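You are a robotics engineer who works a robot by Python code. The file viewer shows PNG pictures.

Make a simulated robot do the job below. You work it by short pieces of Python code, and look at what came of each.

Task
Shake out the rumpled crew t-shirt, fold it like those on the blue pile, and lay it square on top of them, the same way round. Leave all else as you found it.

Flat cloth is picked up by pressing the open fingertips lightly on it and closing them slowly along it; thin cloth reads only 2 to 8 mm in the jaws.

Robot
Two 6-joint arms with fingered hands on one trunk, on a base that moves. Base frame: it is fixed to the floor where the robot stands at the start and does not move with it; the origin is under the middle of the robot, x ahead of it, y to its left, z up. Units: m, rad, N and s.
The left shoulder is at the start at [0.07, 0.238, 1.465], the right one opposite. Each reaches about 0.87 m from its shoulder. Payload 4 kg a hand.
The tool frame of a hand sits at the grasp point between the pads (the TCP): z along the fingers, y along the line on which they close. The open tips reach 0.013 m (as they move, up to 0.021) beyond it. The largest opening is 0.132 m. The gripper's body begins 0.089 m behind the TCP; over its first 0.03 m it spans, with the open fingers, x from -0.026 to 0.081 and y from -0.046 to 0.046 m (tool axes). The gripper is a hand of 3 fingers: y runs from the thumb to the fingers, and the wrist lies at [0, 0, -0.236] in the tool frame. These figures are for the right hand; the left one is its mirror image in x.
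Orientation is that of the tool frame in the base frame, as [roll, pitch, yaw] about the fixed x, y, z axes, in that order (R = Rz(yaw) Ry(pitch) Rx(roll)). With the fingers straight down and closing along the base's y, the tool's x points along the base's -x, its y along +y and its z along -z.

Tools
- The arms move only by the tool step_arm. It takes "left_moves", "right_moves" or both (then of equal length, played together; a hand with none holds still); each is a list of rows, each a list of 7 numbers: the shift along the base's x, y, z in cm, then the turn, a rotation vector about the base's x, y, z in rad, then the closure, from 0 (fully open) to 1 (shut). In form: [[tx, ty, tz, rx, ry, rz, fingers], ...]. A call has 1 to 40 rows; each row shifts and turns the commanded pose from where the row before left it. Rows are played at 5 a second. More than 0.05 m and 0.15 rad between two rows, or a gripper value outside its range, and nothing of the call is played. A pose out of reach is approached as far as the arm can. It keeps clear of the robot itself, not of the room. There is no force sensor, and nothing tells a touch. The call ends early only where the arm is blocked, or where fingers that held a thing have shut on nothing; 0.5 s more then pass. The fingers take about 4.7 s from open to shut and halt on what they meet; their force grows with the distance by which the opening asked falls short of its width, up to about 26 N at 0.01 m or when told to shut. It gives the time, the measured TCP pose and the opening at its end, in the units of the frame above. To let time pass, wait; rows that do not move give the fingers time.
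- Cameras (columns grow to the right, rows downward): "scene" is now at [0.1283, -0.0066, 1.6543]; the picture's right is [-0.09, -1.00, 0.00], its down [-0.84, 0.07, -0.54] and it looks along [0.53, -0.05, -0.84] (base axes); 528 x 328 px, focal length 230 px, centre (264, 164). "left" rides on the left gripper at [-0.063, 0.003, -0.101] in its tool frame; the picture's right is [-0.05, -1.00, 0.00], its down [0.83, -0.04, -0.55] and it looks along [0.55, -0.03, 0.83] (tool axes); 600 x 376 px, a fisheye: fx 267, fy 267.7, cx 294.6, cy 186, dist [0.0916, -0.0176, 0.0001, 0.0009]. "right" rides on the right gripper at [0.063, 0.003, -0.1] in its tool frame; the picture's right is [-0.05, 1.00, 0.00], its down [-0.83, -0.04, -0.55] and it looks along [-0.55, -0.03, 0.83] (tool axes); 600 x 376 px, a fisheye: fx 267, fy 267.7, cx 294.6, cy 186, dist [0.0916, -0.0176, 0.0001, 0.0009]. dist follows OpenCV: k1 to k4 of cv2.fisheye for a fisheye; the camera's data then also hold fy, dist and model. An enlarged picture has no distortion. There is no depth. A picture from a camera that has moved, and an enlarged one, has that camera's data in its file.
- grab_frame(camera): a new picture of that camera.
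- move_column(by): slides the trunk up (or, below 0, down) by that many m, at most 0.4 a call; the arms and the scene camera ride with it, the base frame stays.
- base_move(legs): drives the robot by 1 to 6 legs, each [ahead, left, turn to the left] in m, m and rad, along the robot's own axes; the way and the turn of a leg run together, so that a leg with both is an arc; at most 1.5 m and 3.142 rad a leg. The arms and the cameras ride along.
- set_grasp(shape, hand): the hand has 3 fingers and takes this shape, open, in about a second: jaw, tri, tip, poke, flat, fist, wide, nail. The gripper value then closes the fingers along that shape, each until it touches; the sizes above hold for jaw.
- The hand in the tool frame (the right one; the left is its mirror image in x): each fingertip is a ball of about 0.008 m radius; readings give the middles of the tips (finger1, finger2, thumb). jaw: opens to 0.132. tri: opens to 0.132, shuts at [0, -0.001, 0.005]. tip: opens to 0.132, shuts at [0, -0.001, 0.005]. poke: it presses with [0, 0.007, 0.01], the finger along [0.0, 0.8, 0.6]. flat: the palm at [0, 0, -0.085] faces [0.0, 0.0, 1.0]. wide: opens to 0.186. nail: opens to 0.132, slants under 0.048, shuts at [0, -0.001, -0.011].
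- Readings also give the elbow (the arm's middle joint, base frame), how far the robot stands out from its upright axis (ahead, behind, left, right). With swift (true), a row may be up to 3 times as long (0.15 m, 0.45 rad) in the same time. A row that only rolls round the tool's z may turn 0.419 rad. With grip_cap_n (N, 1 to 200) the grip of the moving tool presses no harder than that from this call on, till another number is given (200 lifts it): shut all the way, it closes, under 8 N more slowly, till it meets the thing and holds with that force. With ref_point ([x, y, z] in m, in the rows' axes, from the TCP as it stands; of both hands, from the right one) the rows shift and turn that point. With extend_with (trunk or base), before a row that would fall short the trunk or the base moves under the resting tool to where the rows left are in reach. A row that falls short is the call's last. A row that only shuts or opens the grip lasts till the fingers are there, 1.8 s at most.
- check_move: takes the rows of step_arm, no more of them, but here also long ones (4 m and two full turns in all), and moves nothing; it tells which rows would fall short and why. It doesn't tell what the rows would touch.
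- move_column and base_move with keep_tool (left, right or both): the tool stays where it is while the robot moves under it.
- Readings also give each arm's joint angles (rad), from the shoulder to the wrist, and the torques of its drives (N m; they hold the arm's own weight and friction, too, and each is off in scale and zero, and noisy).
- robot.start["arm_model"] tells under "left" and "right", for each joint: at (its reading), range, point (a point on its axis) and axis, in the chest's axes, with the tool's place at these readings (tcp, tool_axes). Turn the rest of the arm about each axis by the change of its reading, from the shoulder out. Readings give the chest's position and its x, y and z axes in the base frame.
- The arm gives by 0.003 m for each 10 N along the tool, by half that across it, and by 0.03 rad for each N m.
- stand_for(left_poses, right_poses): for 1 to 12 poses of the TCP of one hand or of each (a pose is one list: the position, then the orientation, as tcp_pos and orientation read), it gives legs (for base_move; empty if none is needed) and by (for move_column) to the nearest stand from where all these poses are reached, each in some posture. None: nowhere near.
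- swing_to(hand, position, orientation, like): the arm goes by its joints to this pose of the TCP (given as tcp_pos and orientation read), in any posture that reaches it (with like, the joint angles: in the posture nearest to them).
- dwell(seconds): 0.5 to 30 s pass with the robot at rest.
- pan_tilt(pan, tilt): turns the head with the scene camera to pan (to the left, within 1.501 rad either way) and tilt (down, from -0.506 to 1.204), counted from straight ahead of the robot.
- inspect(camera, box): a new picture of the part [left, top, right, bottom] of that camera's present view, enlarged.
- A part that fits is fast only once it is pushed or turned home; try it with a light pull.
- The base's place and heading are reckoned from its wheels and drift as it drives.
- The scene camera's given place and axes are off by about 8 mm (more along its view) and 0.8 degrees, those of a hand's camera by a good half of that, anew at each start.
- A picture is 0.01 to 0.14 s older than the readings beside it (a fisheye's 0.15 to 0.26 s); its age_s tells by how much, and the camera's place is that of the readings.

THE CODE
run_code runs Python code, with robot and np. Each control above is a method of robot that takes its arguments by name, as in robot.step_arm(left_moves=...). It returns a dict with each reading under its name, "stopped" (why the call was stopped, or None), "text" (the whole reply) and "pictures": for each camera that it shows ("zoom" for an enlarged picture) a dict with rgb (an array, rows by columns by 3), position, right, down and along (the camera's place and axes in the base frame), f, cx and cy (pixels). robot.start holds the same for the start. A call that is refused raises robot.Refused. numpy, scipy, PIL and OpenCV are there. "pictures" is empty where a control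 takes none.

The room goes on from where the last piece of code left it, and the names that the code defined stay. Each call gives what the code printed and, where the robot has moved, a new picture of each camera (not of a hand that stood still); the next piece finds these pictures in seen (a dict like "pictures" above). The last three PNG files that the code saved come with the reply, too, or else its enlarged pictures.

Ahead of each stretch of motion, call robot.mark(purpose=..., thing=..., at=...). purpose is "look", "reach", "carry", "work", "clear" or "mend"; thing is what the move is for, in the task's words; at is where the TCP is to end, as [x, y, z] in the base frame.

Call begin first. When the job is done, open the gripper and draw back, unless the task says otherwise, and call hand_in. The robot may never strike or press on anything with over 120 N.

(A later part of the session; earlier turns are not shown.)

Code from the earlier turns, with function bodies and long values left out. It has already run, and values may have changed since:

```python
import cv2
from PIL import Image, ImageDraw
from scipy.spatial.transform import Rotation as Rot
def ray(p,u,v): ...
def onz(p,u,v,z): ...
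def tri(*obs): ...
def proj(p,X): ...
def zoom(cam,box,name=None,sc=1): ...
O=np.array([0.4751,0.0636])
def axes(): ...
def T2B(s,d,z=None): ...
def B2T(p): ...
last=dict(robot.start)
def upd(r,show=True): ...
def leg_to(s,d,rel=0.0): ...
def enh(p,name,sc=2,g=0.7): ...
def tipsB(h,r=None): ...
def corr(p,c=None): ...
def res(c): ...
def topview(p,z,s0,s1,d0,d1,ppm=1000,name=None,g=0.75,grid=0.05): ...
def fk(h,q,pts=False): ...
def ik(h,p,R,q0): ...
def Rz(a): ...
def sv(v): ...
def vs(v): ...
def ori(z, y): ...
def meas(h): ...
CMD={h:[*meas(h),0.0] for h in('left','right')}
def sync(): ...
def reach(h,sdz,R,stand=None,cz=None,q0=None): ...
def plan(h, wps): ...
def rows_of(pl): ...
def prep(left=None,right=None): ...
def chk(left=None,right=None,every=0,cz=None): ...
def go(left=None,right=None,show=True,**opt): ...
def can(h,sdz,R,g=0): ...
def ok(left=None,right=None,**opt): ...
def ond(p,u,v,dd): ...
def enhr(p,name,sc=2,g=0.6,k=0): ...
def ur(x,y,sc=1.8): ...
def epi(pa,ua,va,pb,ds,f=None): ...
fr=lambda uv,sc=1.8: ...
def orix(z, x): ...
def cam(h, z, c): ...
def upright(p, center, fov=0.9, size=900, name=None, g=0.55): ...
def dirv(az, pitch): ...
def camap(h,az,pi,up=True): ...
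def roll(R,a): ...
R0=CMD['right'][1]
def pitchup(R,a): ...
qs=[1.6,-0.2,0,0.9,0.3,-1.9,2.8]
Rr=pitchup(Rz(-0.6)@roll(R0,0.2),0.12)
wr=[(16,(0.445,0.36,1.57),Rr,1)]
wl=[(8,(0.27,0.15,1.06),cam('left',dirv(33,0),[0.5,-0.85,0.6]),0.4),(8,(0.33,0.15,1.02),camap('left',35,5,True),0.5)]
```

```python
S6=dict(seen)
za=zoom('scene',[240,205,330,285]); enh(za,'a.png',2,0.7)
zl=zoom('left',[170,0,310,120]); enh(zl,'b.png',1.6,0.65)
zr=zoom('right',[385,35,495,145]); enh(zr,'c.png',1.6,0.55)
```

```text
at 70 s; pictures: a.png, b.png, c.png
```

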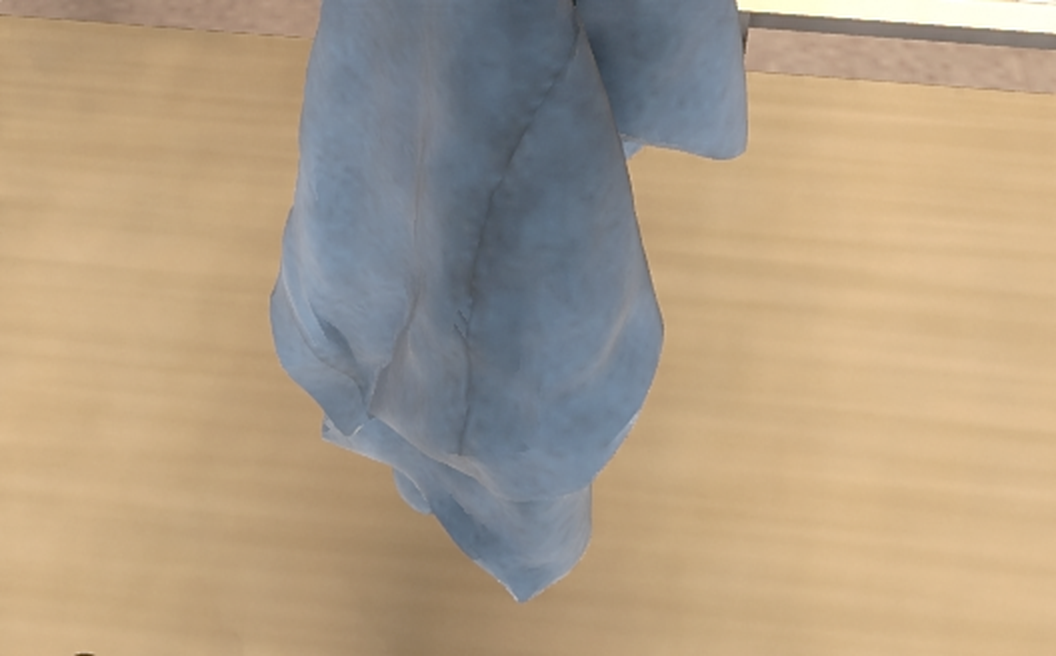

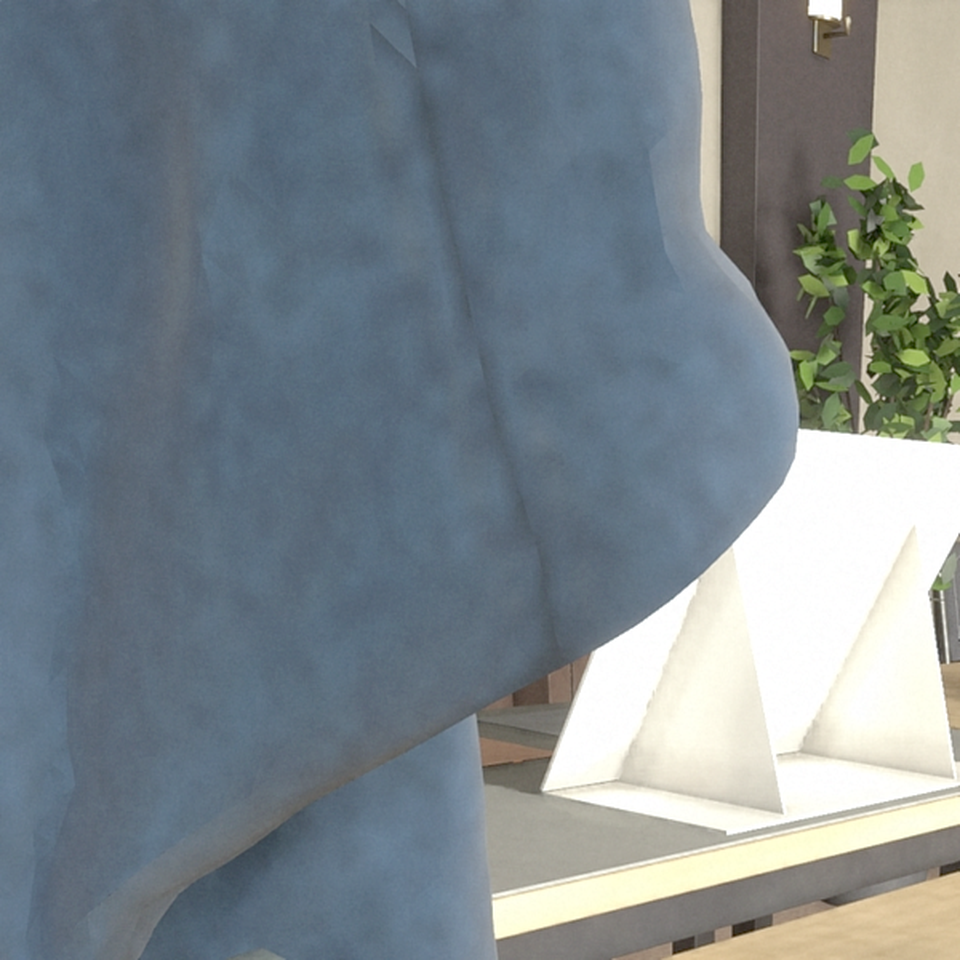

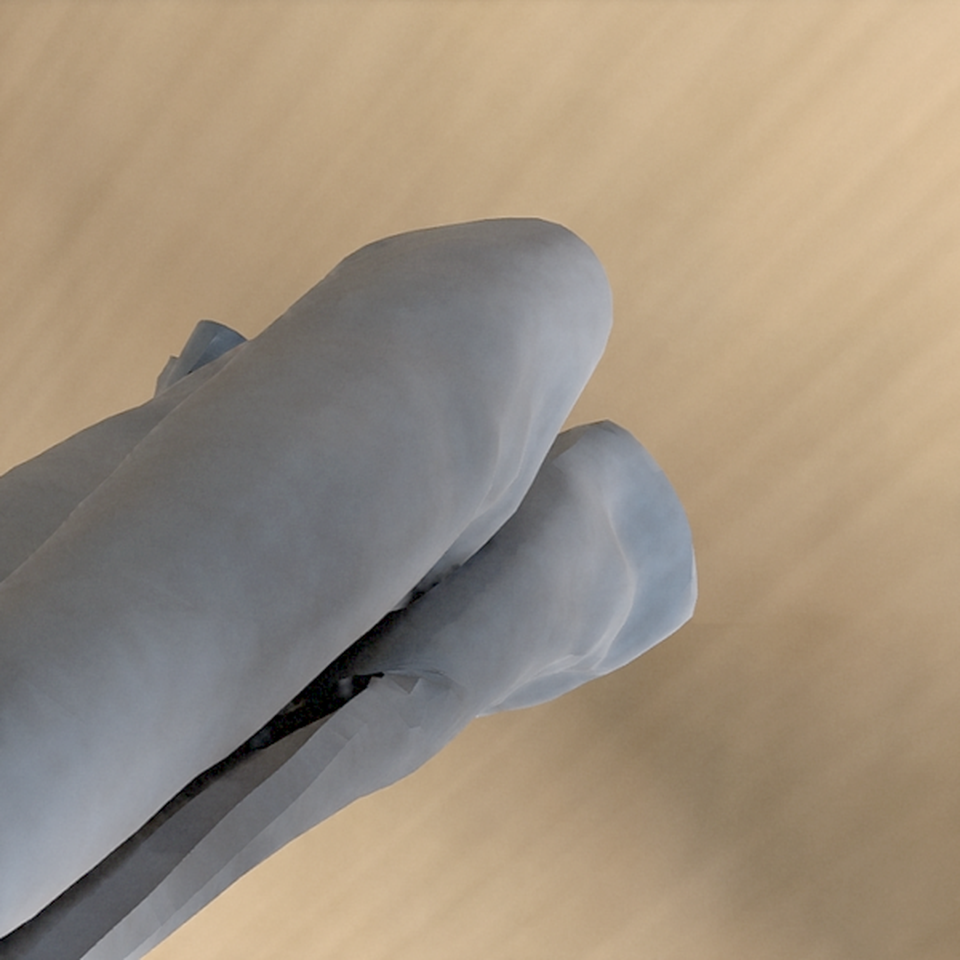

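```python
cza=corr(za)
def T3(a=None,l=None,r=None):
    ob=[]
    if a: ob.append((cza,a[0]/2,a[1]/2))
    if l: ob.append((zl,l[0]/1.6,l[1]/1.6))
    if r: ob.append((zr,r[0]/1.6,r[1]/1.6))
    X,e=tri(*ob); print(B2T(X),e,'scene',(proj(cza,X)[0]*2).round(),'L',(proj(zl,X)[0]*1.6).round(),'R',(proj(zr,X)[0]*1.6).round()); return X
T3((462,455),(560,660))
T3((455,322),(392,45))
T3((530,501),(740,535))
T3((580,490),(795,450))
T3((580,490),None,(695,610))
T3((640,410),None,(670,485))
T3((663,325),None,(610,422))
T3((375,415),(150,920));
```

```text
[0.4185 0.2709 1.0495] [0.0015, 0.0015] scene [464. 459.] L [551. 655.] R [536. 683.]
[0.4097 0.2818 1.1189] [0.0033, 0.0033] scene [449. 315.] L [417.  63.] R [464. 734.]
[0.4415 0.2489 1.0653] [0.0038, 0.0038] scene [525. 491.] L [762. 549.] R [662. 679.]
[0.4582 0.2496 1.0763] [0.0055, 0.0055] scene [572. 475.] L [826. 470.] R [715. 638.]
[0.4605 0.2565 1.0587] [0.0018, 0.0018] scene [575. 488.] L [796. 592.] R [702. 606.]
[0.4819 0.2883 1.0659] [0.0029, 0.0029] scene [632. 408.] L [728. 531.] R [682. 477.]
[0.4883 0.3134 1.0857] [0.0044, 0.0044] scene [652. 321.] L [647. 403.] R [628. 410.]
[0.3786 0.3196 1.0061] [0.0023, 0.0023] scene [371. 410.] L [165. 926.] R [335. 663.]
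at 70 s; pictures: none, as the robot has not moved
```

```python
f=dirv(45,10); side=np.array([np.sin(np.radians(45)),-np.cos(np.radians(45)),0])
RLg=cam('left',f,side*np.sin(0.75)+np.array([0,0,-1])*np.cos(0.75))
print('y',vs(RLg[:,1]),'cam',-vs(RLg[:,0]))
G=np.array([0.479,0.291,1.091])
Rmid=cam('left',dirv(40,8),[0.64,-0.77,0.35])
wl=[(9,(0.37,0.18,1.025),Rmid,0.5),(9,tuple(G-0.07*f+[0,0,-0.028]),RLg,0.5),(5,tuple(G+[0,0,-0.012]),RLg,0.5),(2,tuple(G),RLg,0.5)]
chk(left=wl,every=5)
```

```text
y [ 0.4293 -0.5981  0.6768] cam [ 0.5751 -0.3967 -0.7154]
left 25 max step 1.88 0.139
   0 [0.33 0.15 1.02] [-0.11  0.13  0.    1.3   2.04 -1.08 -0.5 ] 0.0
   5 [0.35   0.1635 1.0218] [-0.11  0.06  0.    1.29  2.03 -1.02 -1.22] 0.0
   10 [0.3755 0.1849 1.0262] [-0.05 -0.01  0.    1.23  2.03 -0.99 -1.96] 0.0
   15 [0.4074 0.2181 1.0395] [ 0.01 -0.1   0.    1.18  2.   -0.92 -2.62] 0.0
   20 [0.4532 0.2653 1.0608] [ 0.14 -0.19  0.    1.09  1.93 -0.84 -3.  ] 0.0049
   25 [0.479 0.291 1.091] [ 0.21 -0.24  0.    1.06  1.9  -0.8  -3.  ] 0.0
  worst 0.0056 max dq 0.15
left hand would fall short: row 20, 21, 22, 23, 24, 25 (row 20: joint 6 at its end (1 is at the shoulder); short by 0.019 m and 0.017 rad; the last pose is in reach with the trunk moved by -0.7 m; with extend_with the robot looks for a place from which the rows are in reach)
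left fingertips at the last pose, as now bent (base frame): [[0.901, -0.317, 1.112], [0.905, -0.301, 1.129], [0.936, -0.258, 1.064]]
at 70 s; pictures: scene
```

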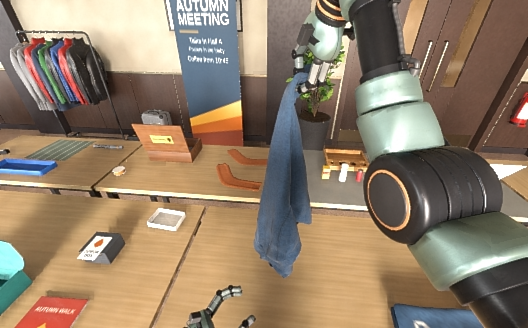

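```python
az=42; f=dirv(az,4); side=np.array([np.sin(np.radians(az)),-np.cos(np.radians(az)),0])
RLg=cam('left',f,side*np.sin(0.72)+np.array([0,0,-1])*np.cos(0.72))
Rmid=cam('left',dirv(39,5),[0.64,-0.77,0.3])
wl=[(9,(0.37,0.18,1.025),Rmid,0.5),(9,tuple(G-0.07*f+[0,0,-0.035]),RLg,0.5),(5,tuple(G+[0,0,-0.012]),RLg,0.5),(2,tuple(G),RLg,0.5)]
chk(left=wl,every=5)
```

```text
left 25 max step 1.9 0.143
   0 [0.33 0.15 1.02] [-0.11  0.13  0.    1.3   2.04 -1.08 -0.5 ] 0.0
   5 [0.3503 0.1633 1.0218] [-0.11  0.07  0.    1.31  1.98 -1.02 -1.2 ] 0.0
   10 [0.3753 0.185  1.0262] [-0.06  0.    0.    1.28  1.94 -0.97 -1.9 ] 0.0
   15 [0.405  0.2197 1.0397] [ 0.01 -0.07  0.    1.26  1.84 -0.9  -2.49] 0.0
   20 [0.4512 0.2666 1.061 ] [ 0.14 -0.17  0.    1.16  1.75 -0.83 -2.86] 0.0
   25 [0.479 0.291 1.091] [ 0.2  -0.23  0.    1.16  1.65 -0.78 -2.78] 0.0
  worst 0.0 max dq 0.15
left hand would fall short: row 21, 22, 23, 24, 25 (row 21: the arm would meet the robot's body; short by 0.019 m and 0.0 rad; the last pose is in reach with the trunk moved by -0.7 m; with extend_with the robot looks for a place from which the rows are in reach)
left fingertips at the last pose, as now bent (base frame): [[0.901, -0.318, 1.11], [0.907, -0.303, 1.128], [0.935, -0.256, 1.065]]
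at 70 s; pictures: scene
```

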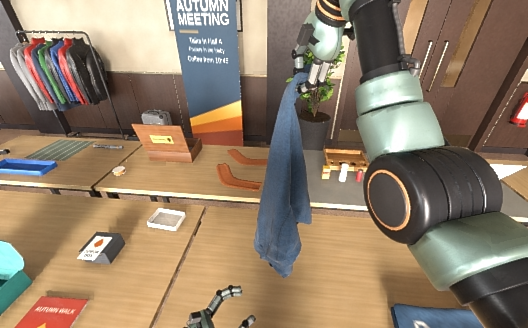

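```python
sh=np.array([-0.033,0,0]); G=np.array([0.479,0.291,1.091])+sh
az=39; f=dirv(az,4); side=np.array([np.sin(np.radians(az)),-np.cos(np.radians(az)),0])
RLg=cam('left',f,side*np.sin(0.72)+np.array([0,0,-1])*np.cos(0.72))
wl=[(9,(0.35,0.18,1.025),Rmid,0.5),(9,tuple(G-0.075*f+[0,0,-0.04]),RLg,0.5),(5,tuple(G+[0,0,-0.012]),RLg,0.5),(2,tuple(G),RLg,0.5)]
wr=[(10,tuple(np.array([0.445,0.36,1.57])+sh),None,1)]
if ok(wl,wr): go(wl[:2],wr)
```

```text
t 74.6 stopped None
left sdz [0.387  0.243  1.0464] gap 0.0659 q [0.082, -0.023, 0.0, 1.208, 1.861, -0.932, -2.831]
right sdz [0.4117 0.3592 1.5709] gap 0.0078 q [1.731, -0.356, 0.0, 0.738, 0.108, -1.861, 3.005]
robot sd [ 0.4344 -0.3314] rel head -0.006 chest z 1.4649
left err [-0.0009 -0.0009  0.0006] 0.007
right err [-0.0003 -0.0008  0.0009] 0.004
at 75 s; pictures: scene, right, left
```

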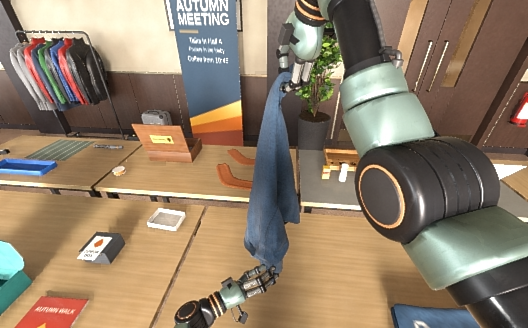

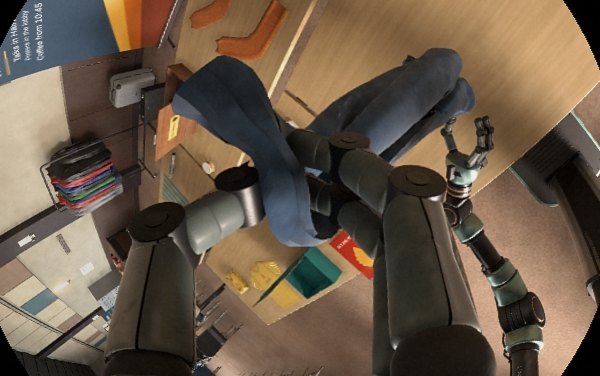

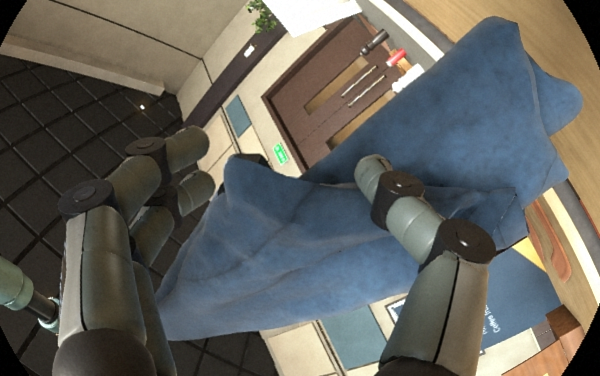

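```python
S7=dict(seen)
za=zoom('scene',[230,205,320,290]); enh(za,'a.png',2,0.7); cza=corr(za)
zl=zoom('left',[180,100,340,240]); enh(zl,'b.png',1.6,0.6)
zr=zoom('right',[395,45,505,155]); enh(zr,'c.png',1.6,0.55)
for P in [(0.4415,0.252,1.06),(0.46,0.255,1.062),(0.482,0.288,1.068),(0.489,0.315,1.085),(0.479,0.291,1.091)]:
    X=T2B(*(np.array(P)+sh)); print(P,'scene',(proj(cza,X)[0]*2).round(),'L',(proj(zl,X)[0]*1.6).round(),'R',(proj(zr,X)[0]*1.6).round())
```

```text
(0.4415, 0.252, 1.06) scene [518. 456.] L [560. 436.] R [577. 603.]
(0.46, 0.255, 1.062) scene [565. 450.] L [496. 304.] R [627. 548.]
(0.482, 0.288, 1.068) scene [623. 374.] L [583. 259.] R [606. 418.]
(0.489, 0.315, 1.085) scene [643. 294.] L [606. 345.] R [550. 345.]
(0.479, 0.291, 1.091) scene [619. 331.] L [490. 395.] R [587. 431.]
at 75 s; pictures: a.png, b.png, c.png
```

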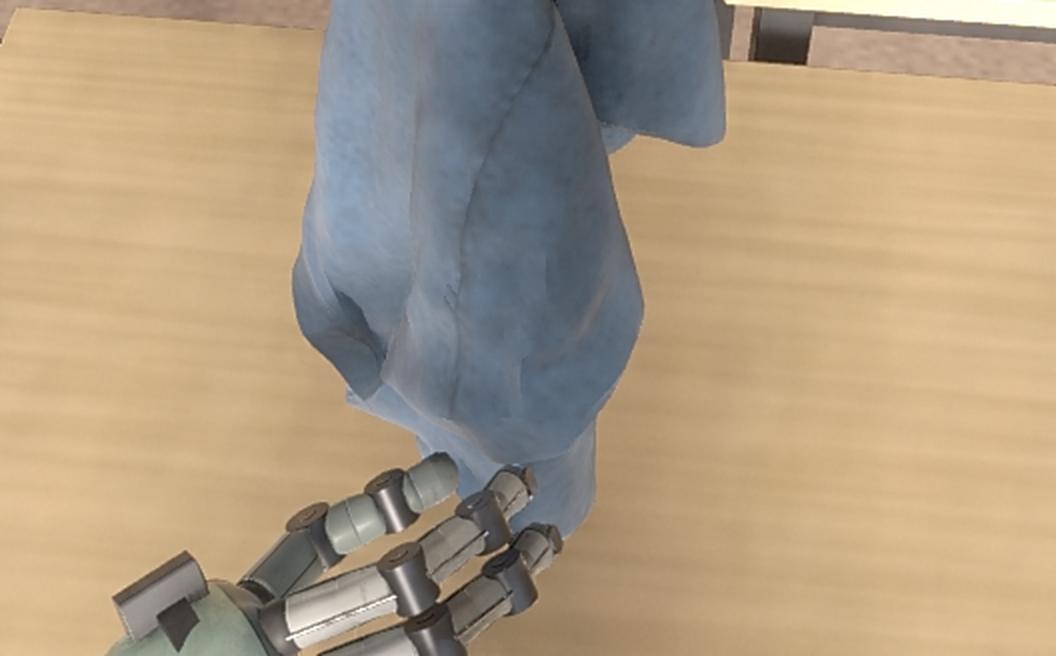

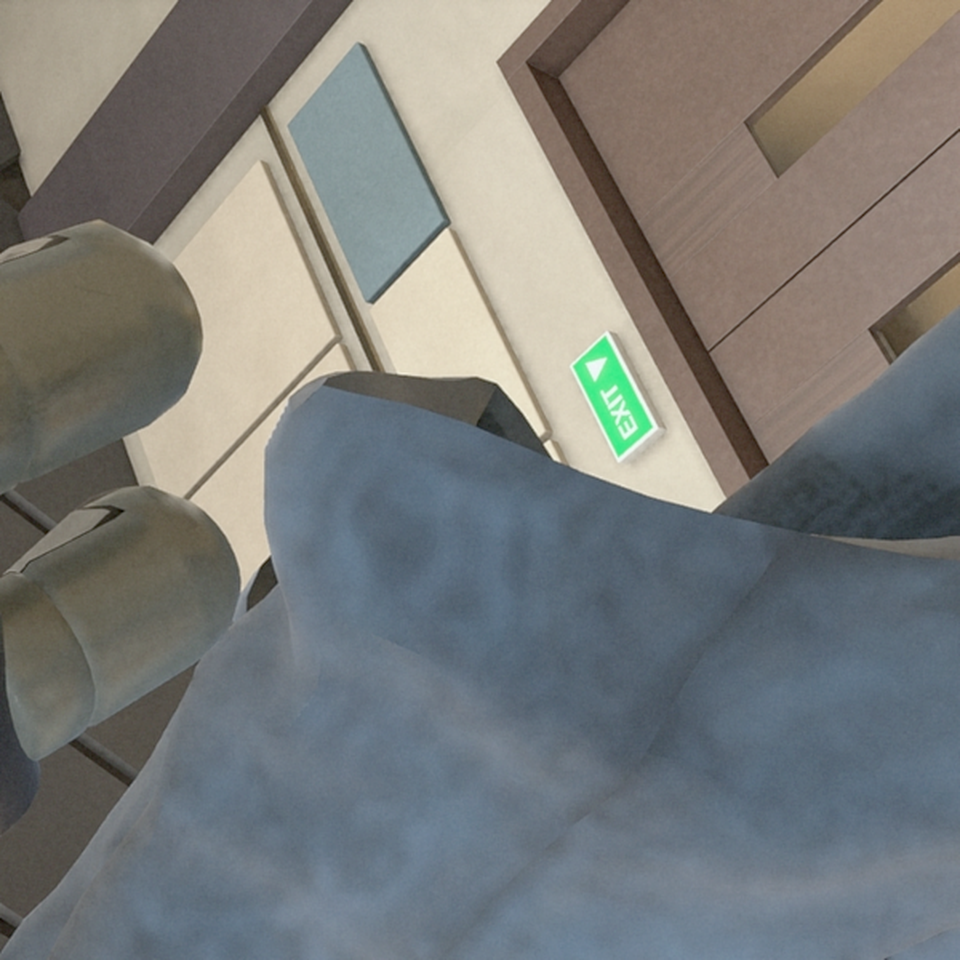

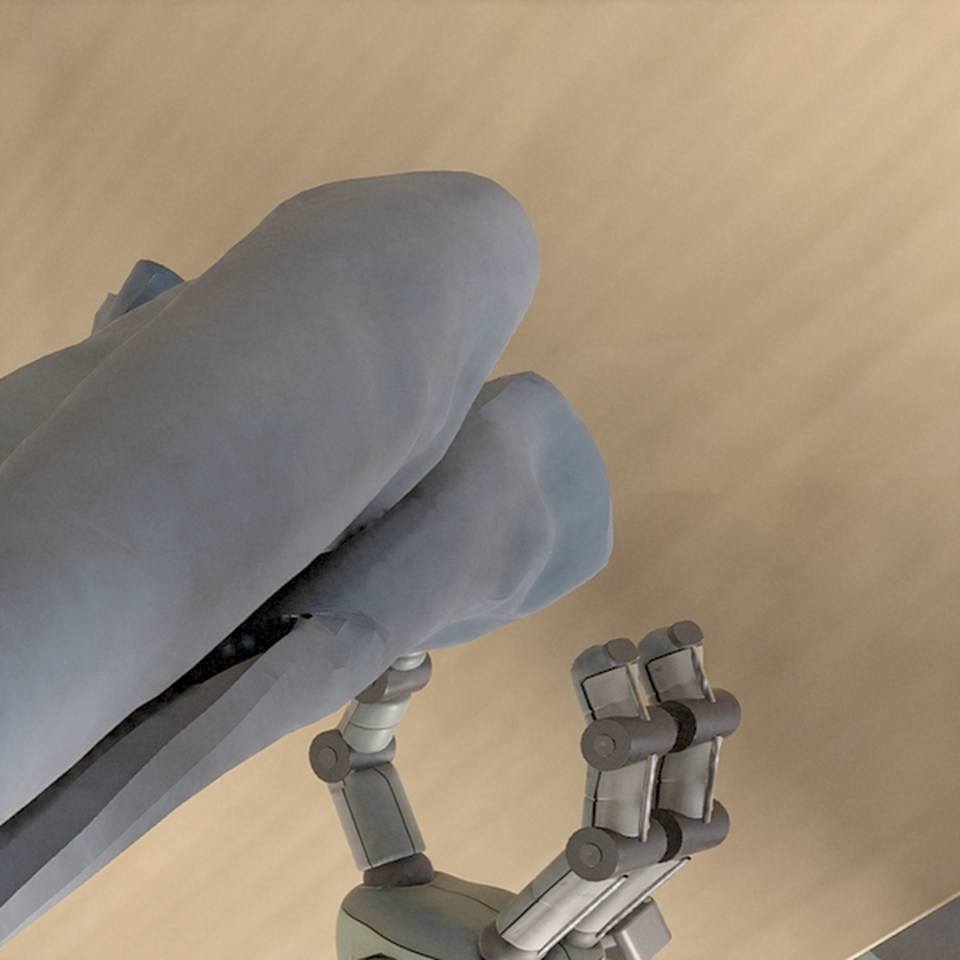

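```python
T3((453,418),(785,532))
T3((560,455),(312,385),(608,562))
T3(None,(312,385),(608,562))
T3((643,310),(495,382),(535,373))
T3(None,(495,382),(535,373))
T3((625,375),(420,377),(595,440))
print(proj(zr,tipsB('left'))*1.6,proj(cza,tipsB('left'))*2,proj(zl,tipsB('left'))*1.6, B2T(tipsB('left')))
```

```text
[0.3871 0.2681 1.0527] [0.0067, 0.0067] scene [468. 426.] L [812. 599.] R [474. 621.]
[0.425  0.249  1.0751] [0.0043, 0.0062, 0.0086] scene [561. 443.] L [376. 390.] R [638. 574.]
[0.4285 0.2547 1.0839] [0.0059, 0.0059] scene [571. 417.] L [355. 424.] R [634. 558.]
[0.4536 0.3057 1.0941] [0.005, 0.0047, 0.0079] scene [639. 298.] L [528. 384.] R [569. 375.]
[0.4545 0.3098 1.0999] [0.0053, 0.0053] scene [642. 280.] L [519. 409.] R [559. 365.]
[0.4467 0.2804 1.0872] [0.0061, 0.0043, 0.0069] scene [620. 359.] L [449. 357.] R [621. 450.]
[[698.7054 664.9803]
 [632.3952 686.5117]
 [432.119  632.0571]] [[529.521  535.4415]
 [502.403  477.7996]
 [429.3971 467.2743]] [[ 167.6326  334.979 ]
 [ 199.7202  601.5395]
 [1230.7853  532.1873]] [[0.4151 0.2157 1.0652]
 [0.4036 0.2264 1.0834]
 [0.3712 0.2708 1.0183]]
at 75 s; pictures: none, as the robot has not moved
```

```python
G=np.array([0.445,0.290,1.108])
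az=39; f=dirv(az,11); side=np.array([np.sin(np.radians(az)),-np.cos(np.radians(az)),0])
RLg=cam('left',f,side*np.sin(0.92)+np.array([0,0,-1])*np.cos(0.92))
wl=[(5,tuple(G+[0.003,-0.006,-0.028]),RLg,0.5),(3,tuple(G),RLg,0.55)]
if ok(wl): go(wl)
za=zoom('scene',[230,205,320,290]); enh(za,'a.png',2,0.7); cza=corr(za)
zr=zoom('right',[395,45,505,155]); enh(zr,'c.png',1.6,0.55)
```

```text
t 77.4 stopped None
left sdz [0.4449 0.2897 1.1084] gap 0.0585 q [0.223, -0.145, 0.0, 1.127, 1.85, -0.913, -2.651]
right sdz [0.4119 0.3595 1.5707] gap 0.0078 q [1.731, -0.356, 0.0, 0.738, 0.108, -1.861, 3.005]
robot sd [ 0.4344 -0.3314] rel head -0.006 chest z 1.4649
left err [-0.0001 -0.0003  0.0004] 0.006
at 78 s; pictures: scene, left, a.png, c.png
```

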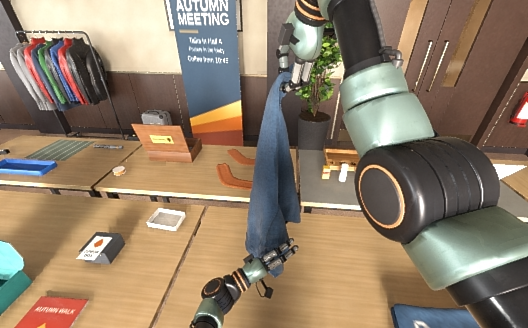

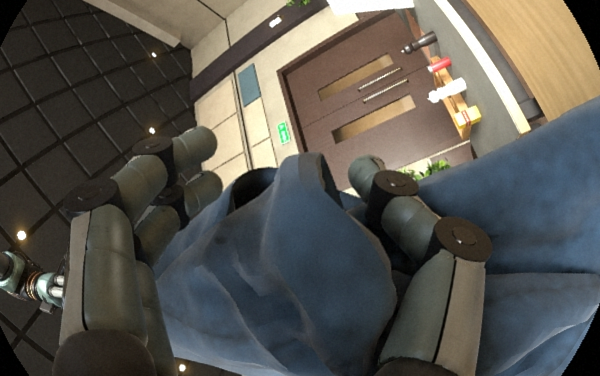

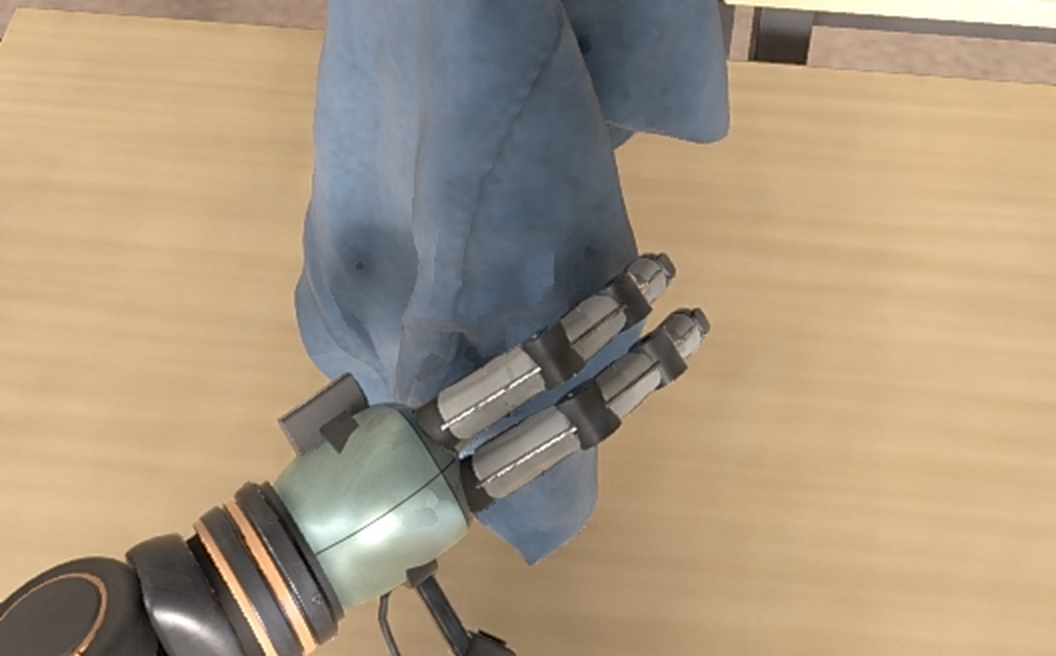

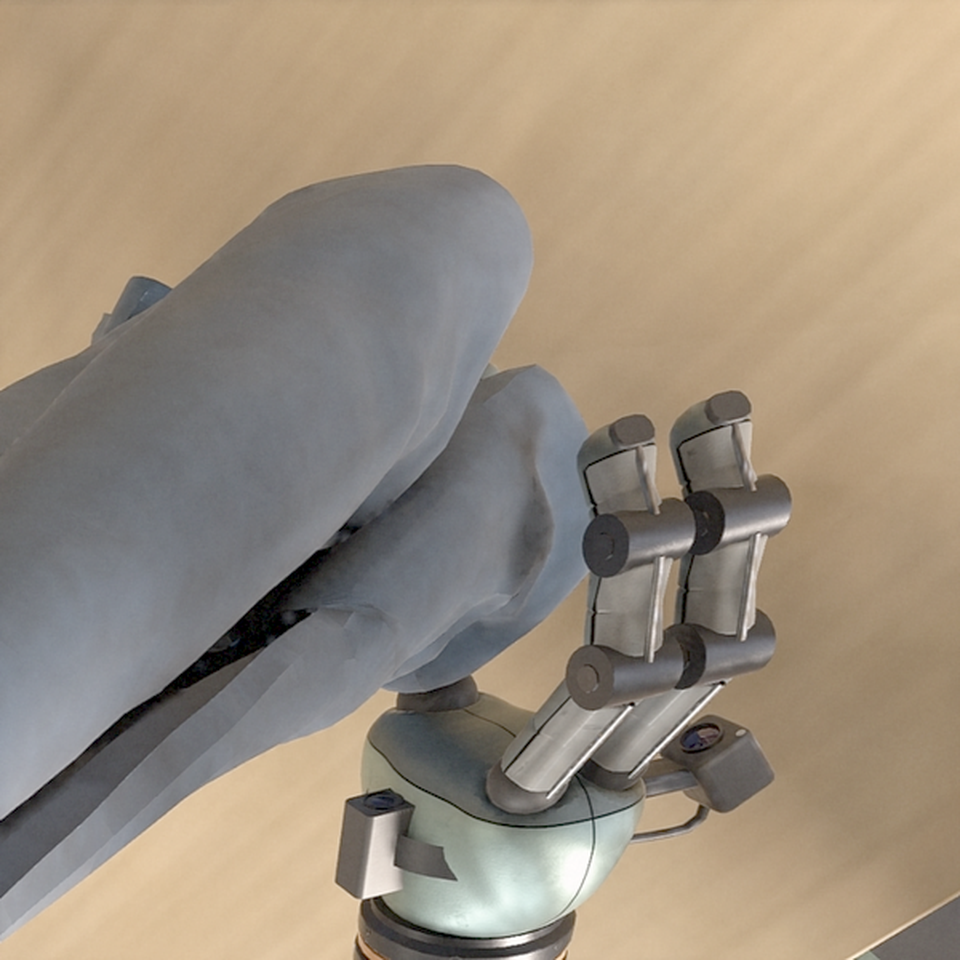

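```python
G2=G+vs(RLg[:,0])*0.008+vs(RLg[:,2])*0.006
wl=[(3,tuple(G2),None,0.65),(7,None,None,1.0),(3,None,None,1.0)]
if ok(wl): go(wl)
print(last['left_fingertips'])
```

```text
t 82.1 stopped None
left sdz [0.4446 0.2975 1.1144] gap 0.0074 q [0.246, -0.143, 0.0, 1.117, 1.845, -0.908, -2.639]
right sdz [0.4119 0.3595 1.5708] gap 0.0078 q [1.731, -0.356, 0.0, 0.74, 0.108, -1.861, 3.005]
robot sd [ 0.4344 -0.3314] rel head -0.006 chest z 1.4649
left err [-0.0002 -0.0006  0.0006] 0.006
[[-0.0119, 0.0088, 0.0035], [0.012, 0.0083, 0.0037], [-0.0001, -0.0064, 0.0012]]
at 82 s; pictures: scene, left
```

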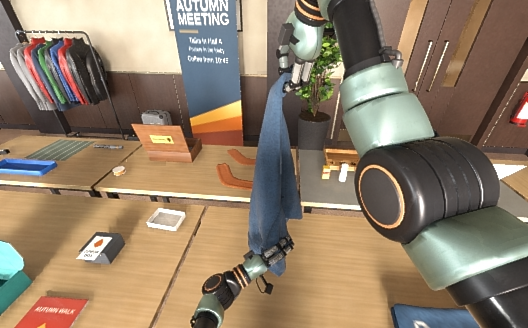

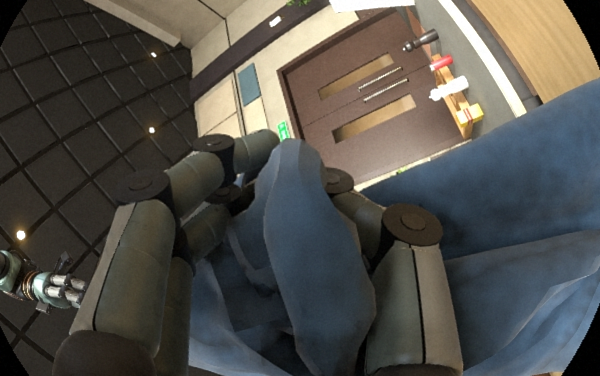

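```python
def hand(h,az,pi,ro):
    # ro: camera from 'up' toward the robot's right (deg, clockwise seen from behind)
    return roll(camap(h,az,pi,True),np.radians(ro))
def describe(h,R=None):
    R=CMD[h][1] if R is None else R; z=vs(R[:,2]); az=np.degrees(np.arctan2(z[1],z[0])); pi=np.degrees(np.arcsin(z[2]))
    return round(az,1),round(pi,1),round(np.degrees(Rot.from_matrix(camap(h,az,pi,True).T@R).as_rotvec()[2]),1)
print(describe('left'),describe('right'))
wl=[(8,(0.33,0.25,1.20),hand('left',48,8,160),1),(8,(0.23,0.26,1.38),hand('left',66,5,200),1),(9,(0.20,0.28,1.60),hand('left',85,0,240),1)]
wr=[(8,(0.50,0.35,1.57),hand('right',116,-45,70),1),(8,(0.61,0.31,1.56),hand('right',112,-27,65),1),(9,(0.665,0.28,1.53),hand('right',108,-12,55),1)]
chk(wl,wr,every=5)
pls,kw=prep(wl,wr); print(np.linalg.norm(pls['left'][0]-pls['right'][0],axis=1).round(3))
```

```text
(np.float64(39.0), np.float64(11.0), np.float64(126.8)) (np.float64(115.6), np.float64(-56.1), np.float64(83.6))
left 25 max step 2.82 0.1
   0 [0.4448 0.2981 1.1138] [ 0.26 -0.14  0.    1.09  1.86 -0.91 -2.66] 0.0
   5 [0.3712 0.2584 1.1591] [ 0.02 -0.03  0.    1.58  1.72 -0.8  -2.68] 0.0
   10 [0.3013 0.251  1.2357] [-0.05  0.15  0.    1.92  1.49 -0.62 -2.6 ] 0.0
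   15 [0.2369 0.2584 1.3559] [ 0.04  0.41  0.    2.22  0.8  -0.56 -2.07] 0.0
   20 [0.2109 0.2676 1.4755] [ 0.4   0.4   0.    2.34  0.46 -1.07 -2.05] 0.0
   25 [0.2  0.28 1.6 ] [ 0.88  0.1   0.    2.24  0.16 -1.54 -2.56] 0.0
  worst 0.0 max dq 0.15
right 25 max step 1.67 0.04
   0 [0.412 0.36  1.57 ] [ 1.74 -0.35  0.    0.7   0.11 -1.84  3.  ] 0.0008
   5 [0.4646 0.3555 1.57  ] [ 1.54 -0.29  0.    1.12  0.1  -1.95  2.79] 0.0
   10 [0.5277 0.343  1.5691] [ 1.37 -0.17  0.    1.46  0.19 -1.98  2.64] 0.0
   15 [0.6001 0.3146 1.5618] [ 1.18  0.03  0.    1.81  0.4  -1.94  2.66] 0.0
   20 [0.6414 0.295  1.5496] [ 1.01  0.23  0.    2.02  0.57 -1.78  2.68] 0.0
   25 [0.665 0.28  1.53 ] [ 0.8   0.42  0.    2.18  0.66 -1.51  2.69] 0.0
  worst 0.0008 max dq 0.1
every row is in reach
left fingertips at the last pose, as now bent (base frame): [[0.809, -0.018, 1.587], [0.814, -0.038, 1.6], [0.807, -0.021, 1.606]]
right fingertips at the last pose, as now bent (base frame): [[0.982, -0.469, 1.53], [0.969, -0.455, 1.516], [0.97, -0.456, 1.535]]
[0.462 0.456 0.45  0.444 0.438 0.432 0.427 0.423 0.419 0.416 0.413 0.412
 0.412 0.414 0.418 0.421 0.423 0.425 0.428 0.433 0.438 0.444 0.45  0.457
 0.464 0.47 ]
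at 83 s; pictures: scene
```

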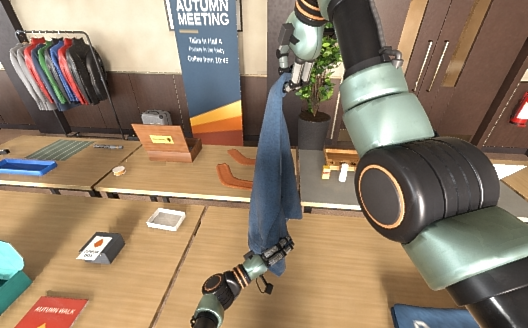

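```python
robot.mark(purpose='work',thing='crew t-shirt (shake out)',at=list(T2B(0.20,0.28,1.60)))
go(wl,wr)
```

```text
t 88.0 stopped None
left sdz [0.2023 0.2803 1.601 ] gap 0.0067 q [0.888, 0.096, 0.0, 2.244, 0.157, -1.55, -2.562]
right sdz [0.6672 0.2786 1.5306] gap 0.0078 q [0.799, 0.436, 0.0, 2.192, 0.672, -1.515, 2.705]
robot sd [ 0.4344 -0.3314] rel head -0.006 chest z 1.4649
left err [0.0023 0.0003 0.001 ] 0.004
right err [ 0.0022 -0.0014  0.0006] 0.003
at 88 s; pictures: scene, right, left
```

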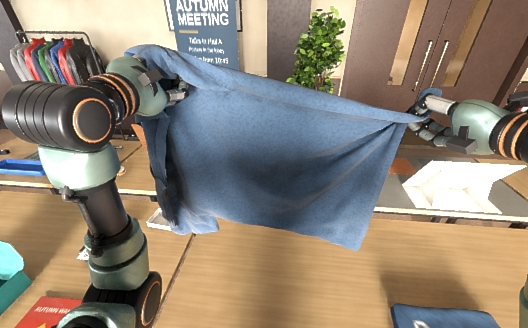

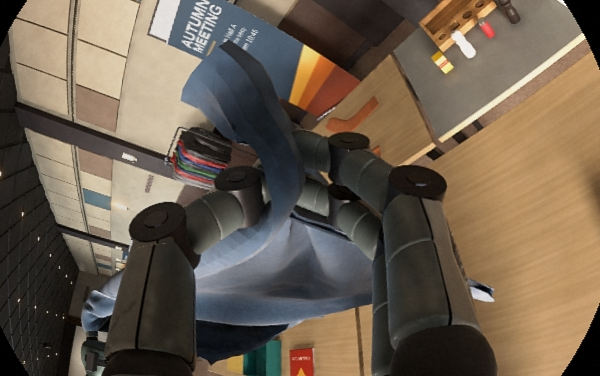

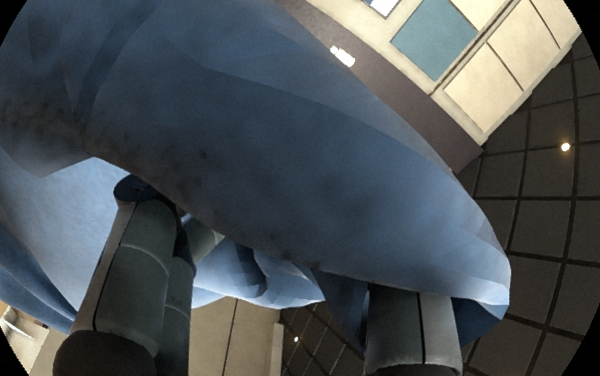

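```python
za=zoom('scene',[100,35,260,135]); enh(za,'a.png',2,0.7)
zb=zoom('scene',[100,110,300,245]); enh(zb,'b.png',2,0.7)
zr=zoom('right',[55,265,200,376]); enh(zr,'c.png',1.6,0.55)
```

```text
at 90 s; pictures: a.png, b.png, c.png
```

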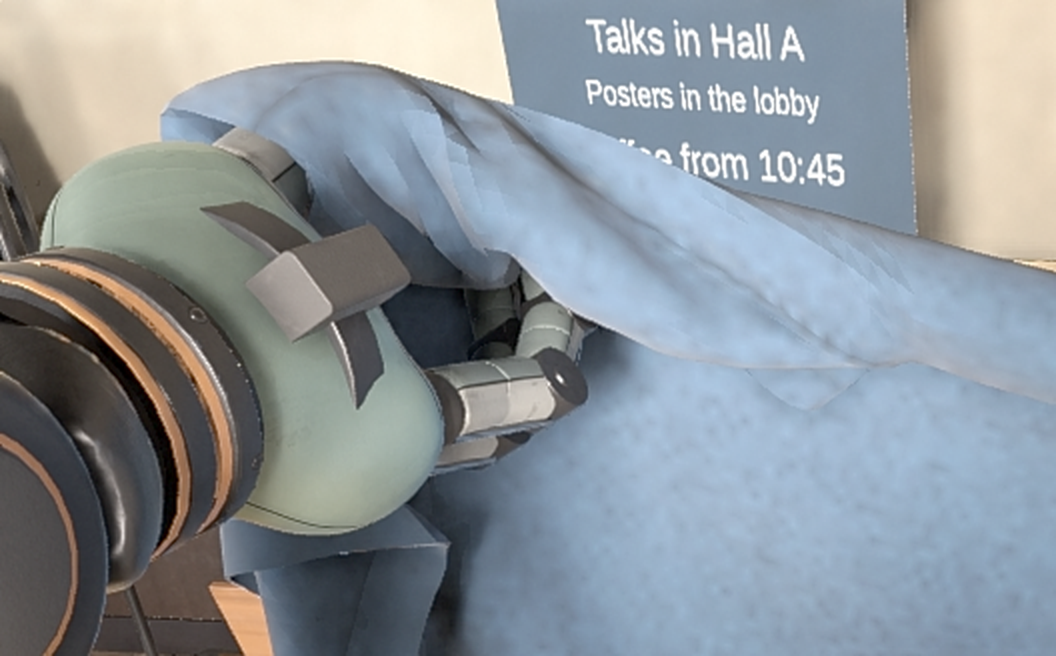

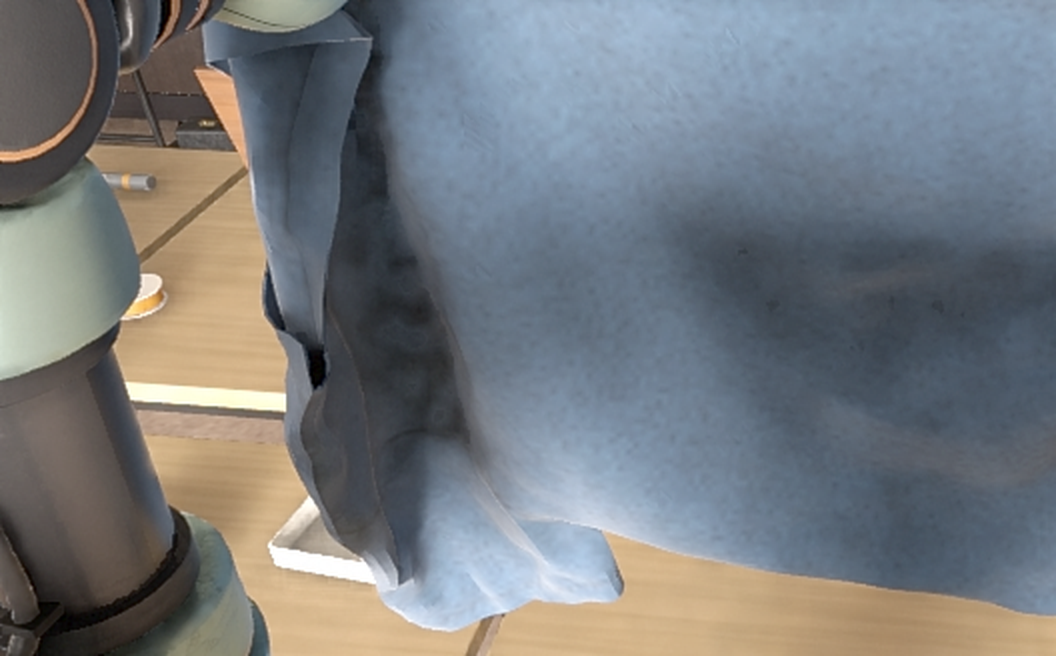

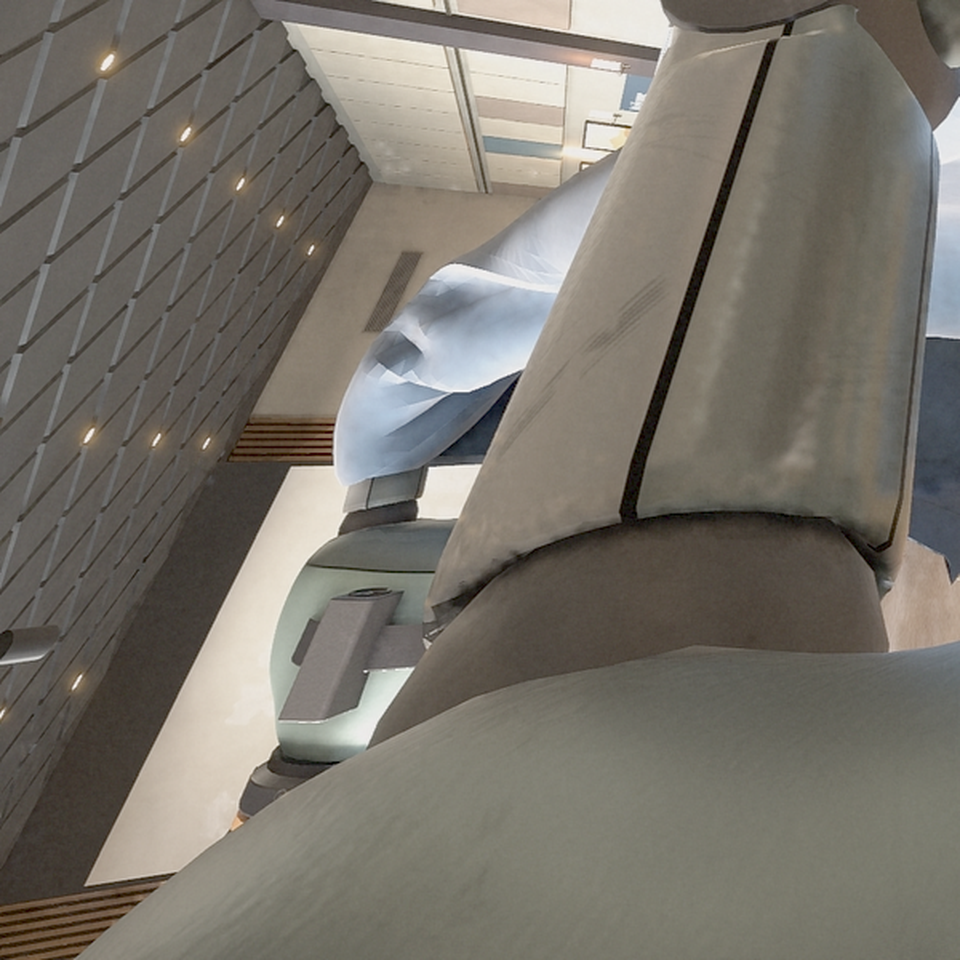

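```python
for zl_,dd,pi in [(1.47,0.34,-45),(1.45,0.36,-55),(1.42,0.36,-60)]:
  for ro in (200,240):
    q,e=reach('left',(0.20,dd,zl_),hand('left',80,pi,ro),q0=[1.3,0,0,1.4,0.1,-1.9,-2.5]); print('L',zl_,dd,pi,ro,q.round(2),round(e,4))
  q,e=reach('right',(0.665,dd,zl_-0.05),hand('right',108,pi+5,55),q0=[1.3,0,0,1.4,0.1,-1.9,2.5]); print('R',q.round(2),round(e,4))
```

```text
L 1.47 0.34 -45 200 [ 1.11  0.08  0.    1.69  0.22 -2.01 -1.97] 0.0015
L 1.47 0.34 -45 240 [ 1.11  0.08  0.    1.69  0.22 -2.01 -2.67] 0.0015
R [ 0.92  0.18  0.    1.79  0.43 -1.84  2.43] 0.0
L 1.45 0.36 -55 200 [ 1.19  0.06  0.    1.45  0.17 -2.01 -2.01] 0.0087
L 1.45 0.36 -55 240 [ 1.19  0.06  0.    1.45  0.17 -2.01 -2.71] 0.0087
R [ 1.03  0.11  0.    1.57  0.33 -1.92  2.36] 0.0
L 1.42 0.36 -60 200 [ 1.17  0.05  0.    1.39  0.15 -2.01 -2.03] 0.0126
L 1.42 0.36 -60 240 [ 1.17  0.05  0.    1.39  0.15 -2.01 -2.73] 0.0126
R [ 1.02  0.1   0.    1.52  0.29 -1.94  2.33] 0.0
at 90 s; pictures: none, as the robot has not moved
```

```python
wl=[(10,(0.19,0.36,1.47),hand('left',82,-46,225),1)]
wr=[(10,(0.665,0.36,1.42),hand('right',108,-42,55),1)]
if ok(wl,wr): go(wl,wr)
za=zoom('scene',[120,70,260,160]); enh(za,'a.png',2,0.7)
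```

```text
t 93.5 stopped None
left sdz [0.1893 0.3595 1.4705] gap 0.0063 q [1.147, 0.082, 0.0, 1.611, 0.183, -1.983, -2.407]
right sdz [0.6647 0.3599 1.4208] gap 0.0078 q [0.977, 0.159, 0.0, 1.696, 0.407, -1.84, 2.405]
robot sd [ 0.4344 -0.3314] rel head -0.006 chest z 1.4649
left err [-0.0007 -0.0005  0.0005] 0.007
right err [-0.0003 -0.0001  0.0008] 0.005
at 94 s; pictures: scene, right, left, a.png
```

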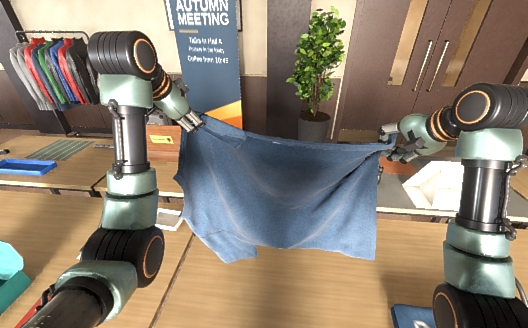

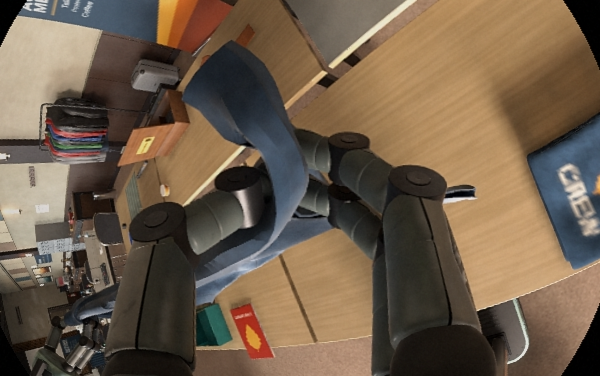

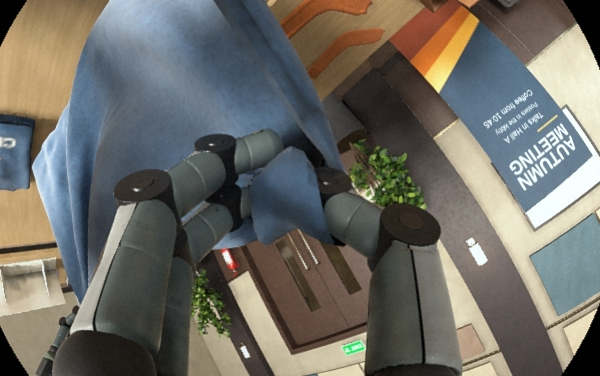

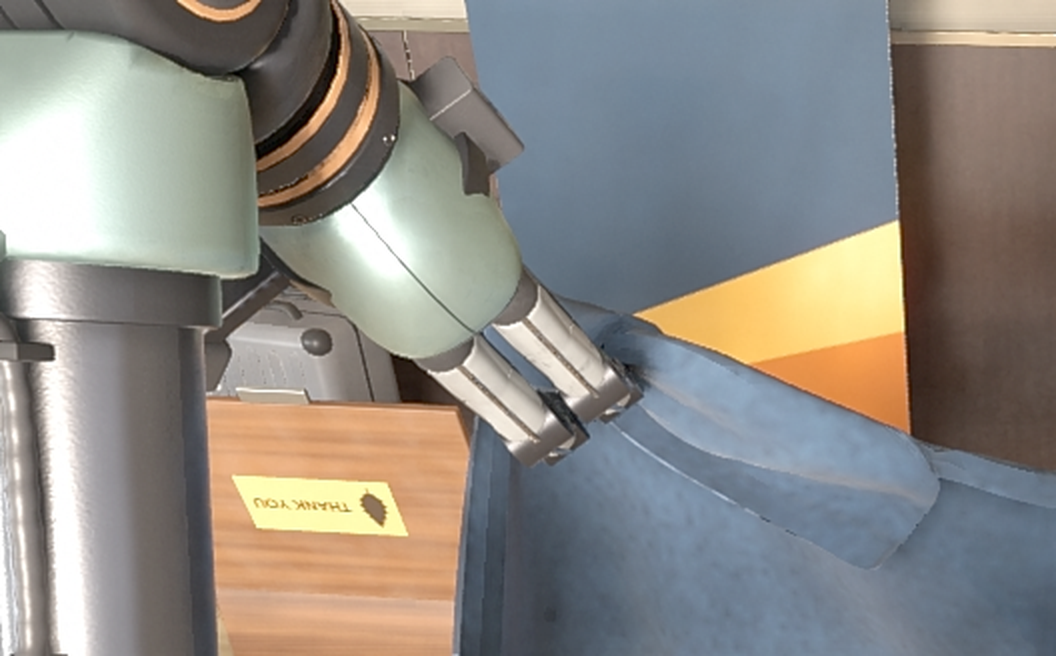

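```python
def frontview(p,dd,s0,s1,z0,z1,ppm=1200,name='a.png',g=0.7,grid=0.05):
    W=int((s1-s0)*ppm);H=int((z1-z0)*ppm)
    ss,zz=np.meshgrid(s0+(np.arange(W)+.5)/ppm,z1-(np.arange(H)+.5)/ppm)
    D,S=axes(); X=np.stack([O[0]+ss*S[0]+dd*D[0],O[1]+ss*S[1]+dd*D[1],zz],-1).reshape(-1,3)
    uv=proj(p,X).reshape(H,W,2).astype(np.float32)
    a=cv2.remap(p['rgb'],uv[...,0],uv[...,1],cv2.INTER_CUBIC); a=(255*(a/255.)**g).astype(np.uint8)
    im=Image.fromarray(a); dr=ImageDraw.Draw(im,'RGBA')
    for s in np.arange(np.ceil(s0/grid)*grid,s1,grid):
        x=(s-s0)*ppm; dr.line([x,0,x,H],fill=(255,255,255,50)); dr.text((x+2,2),'%.2f'%s,fill=(255,0,0,255))
    for d in np.arange(np.ceil(z0/grid)*grid,z1,grid):
        y=(z1-d)*ppm; dr.line([0,y,W,y],fill=(255,255,255,50)); dr.text((2,y+2),'%.2f'%d,fill=(255,0,0,255))
    im.save(name)
zb=zoom('scene',[160,105,420,275])
frontview(corr(zb),0.37,0.02,0.78,0.78,1.54,1300)
```

```text
at 96 s; pictures: a.png
```

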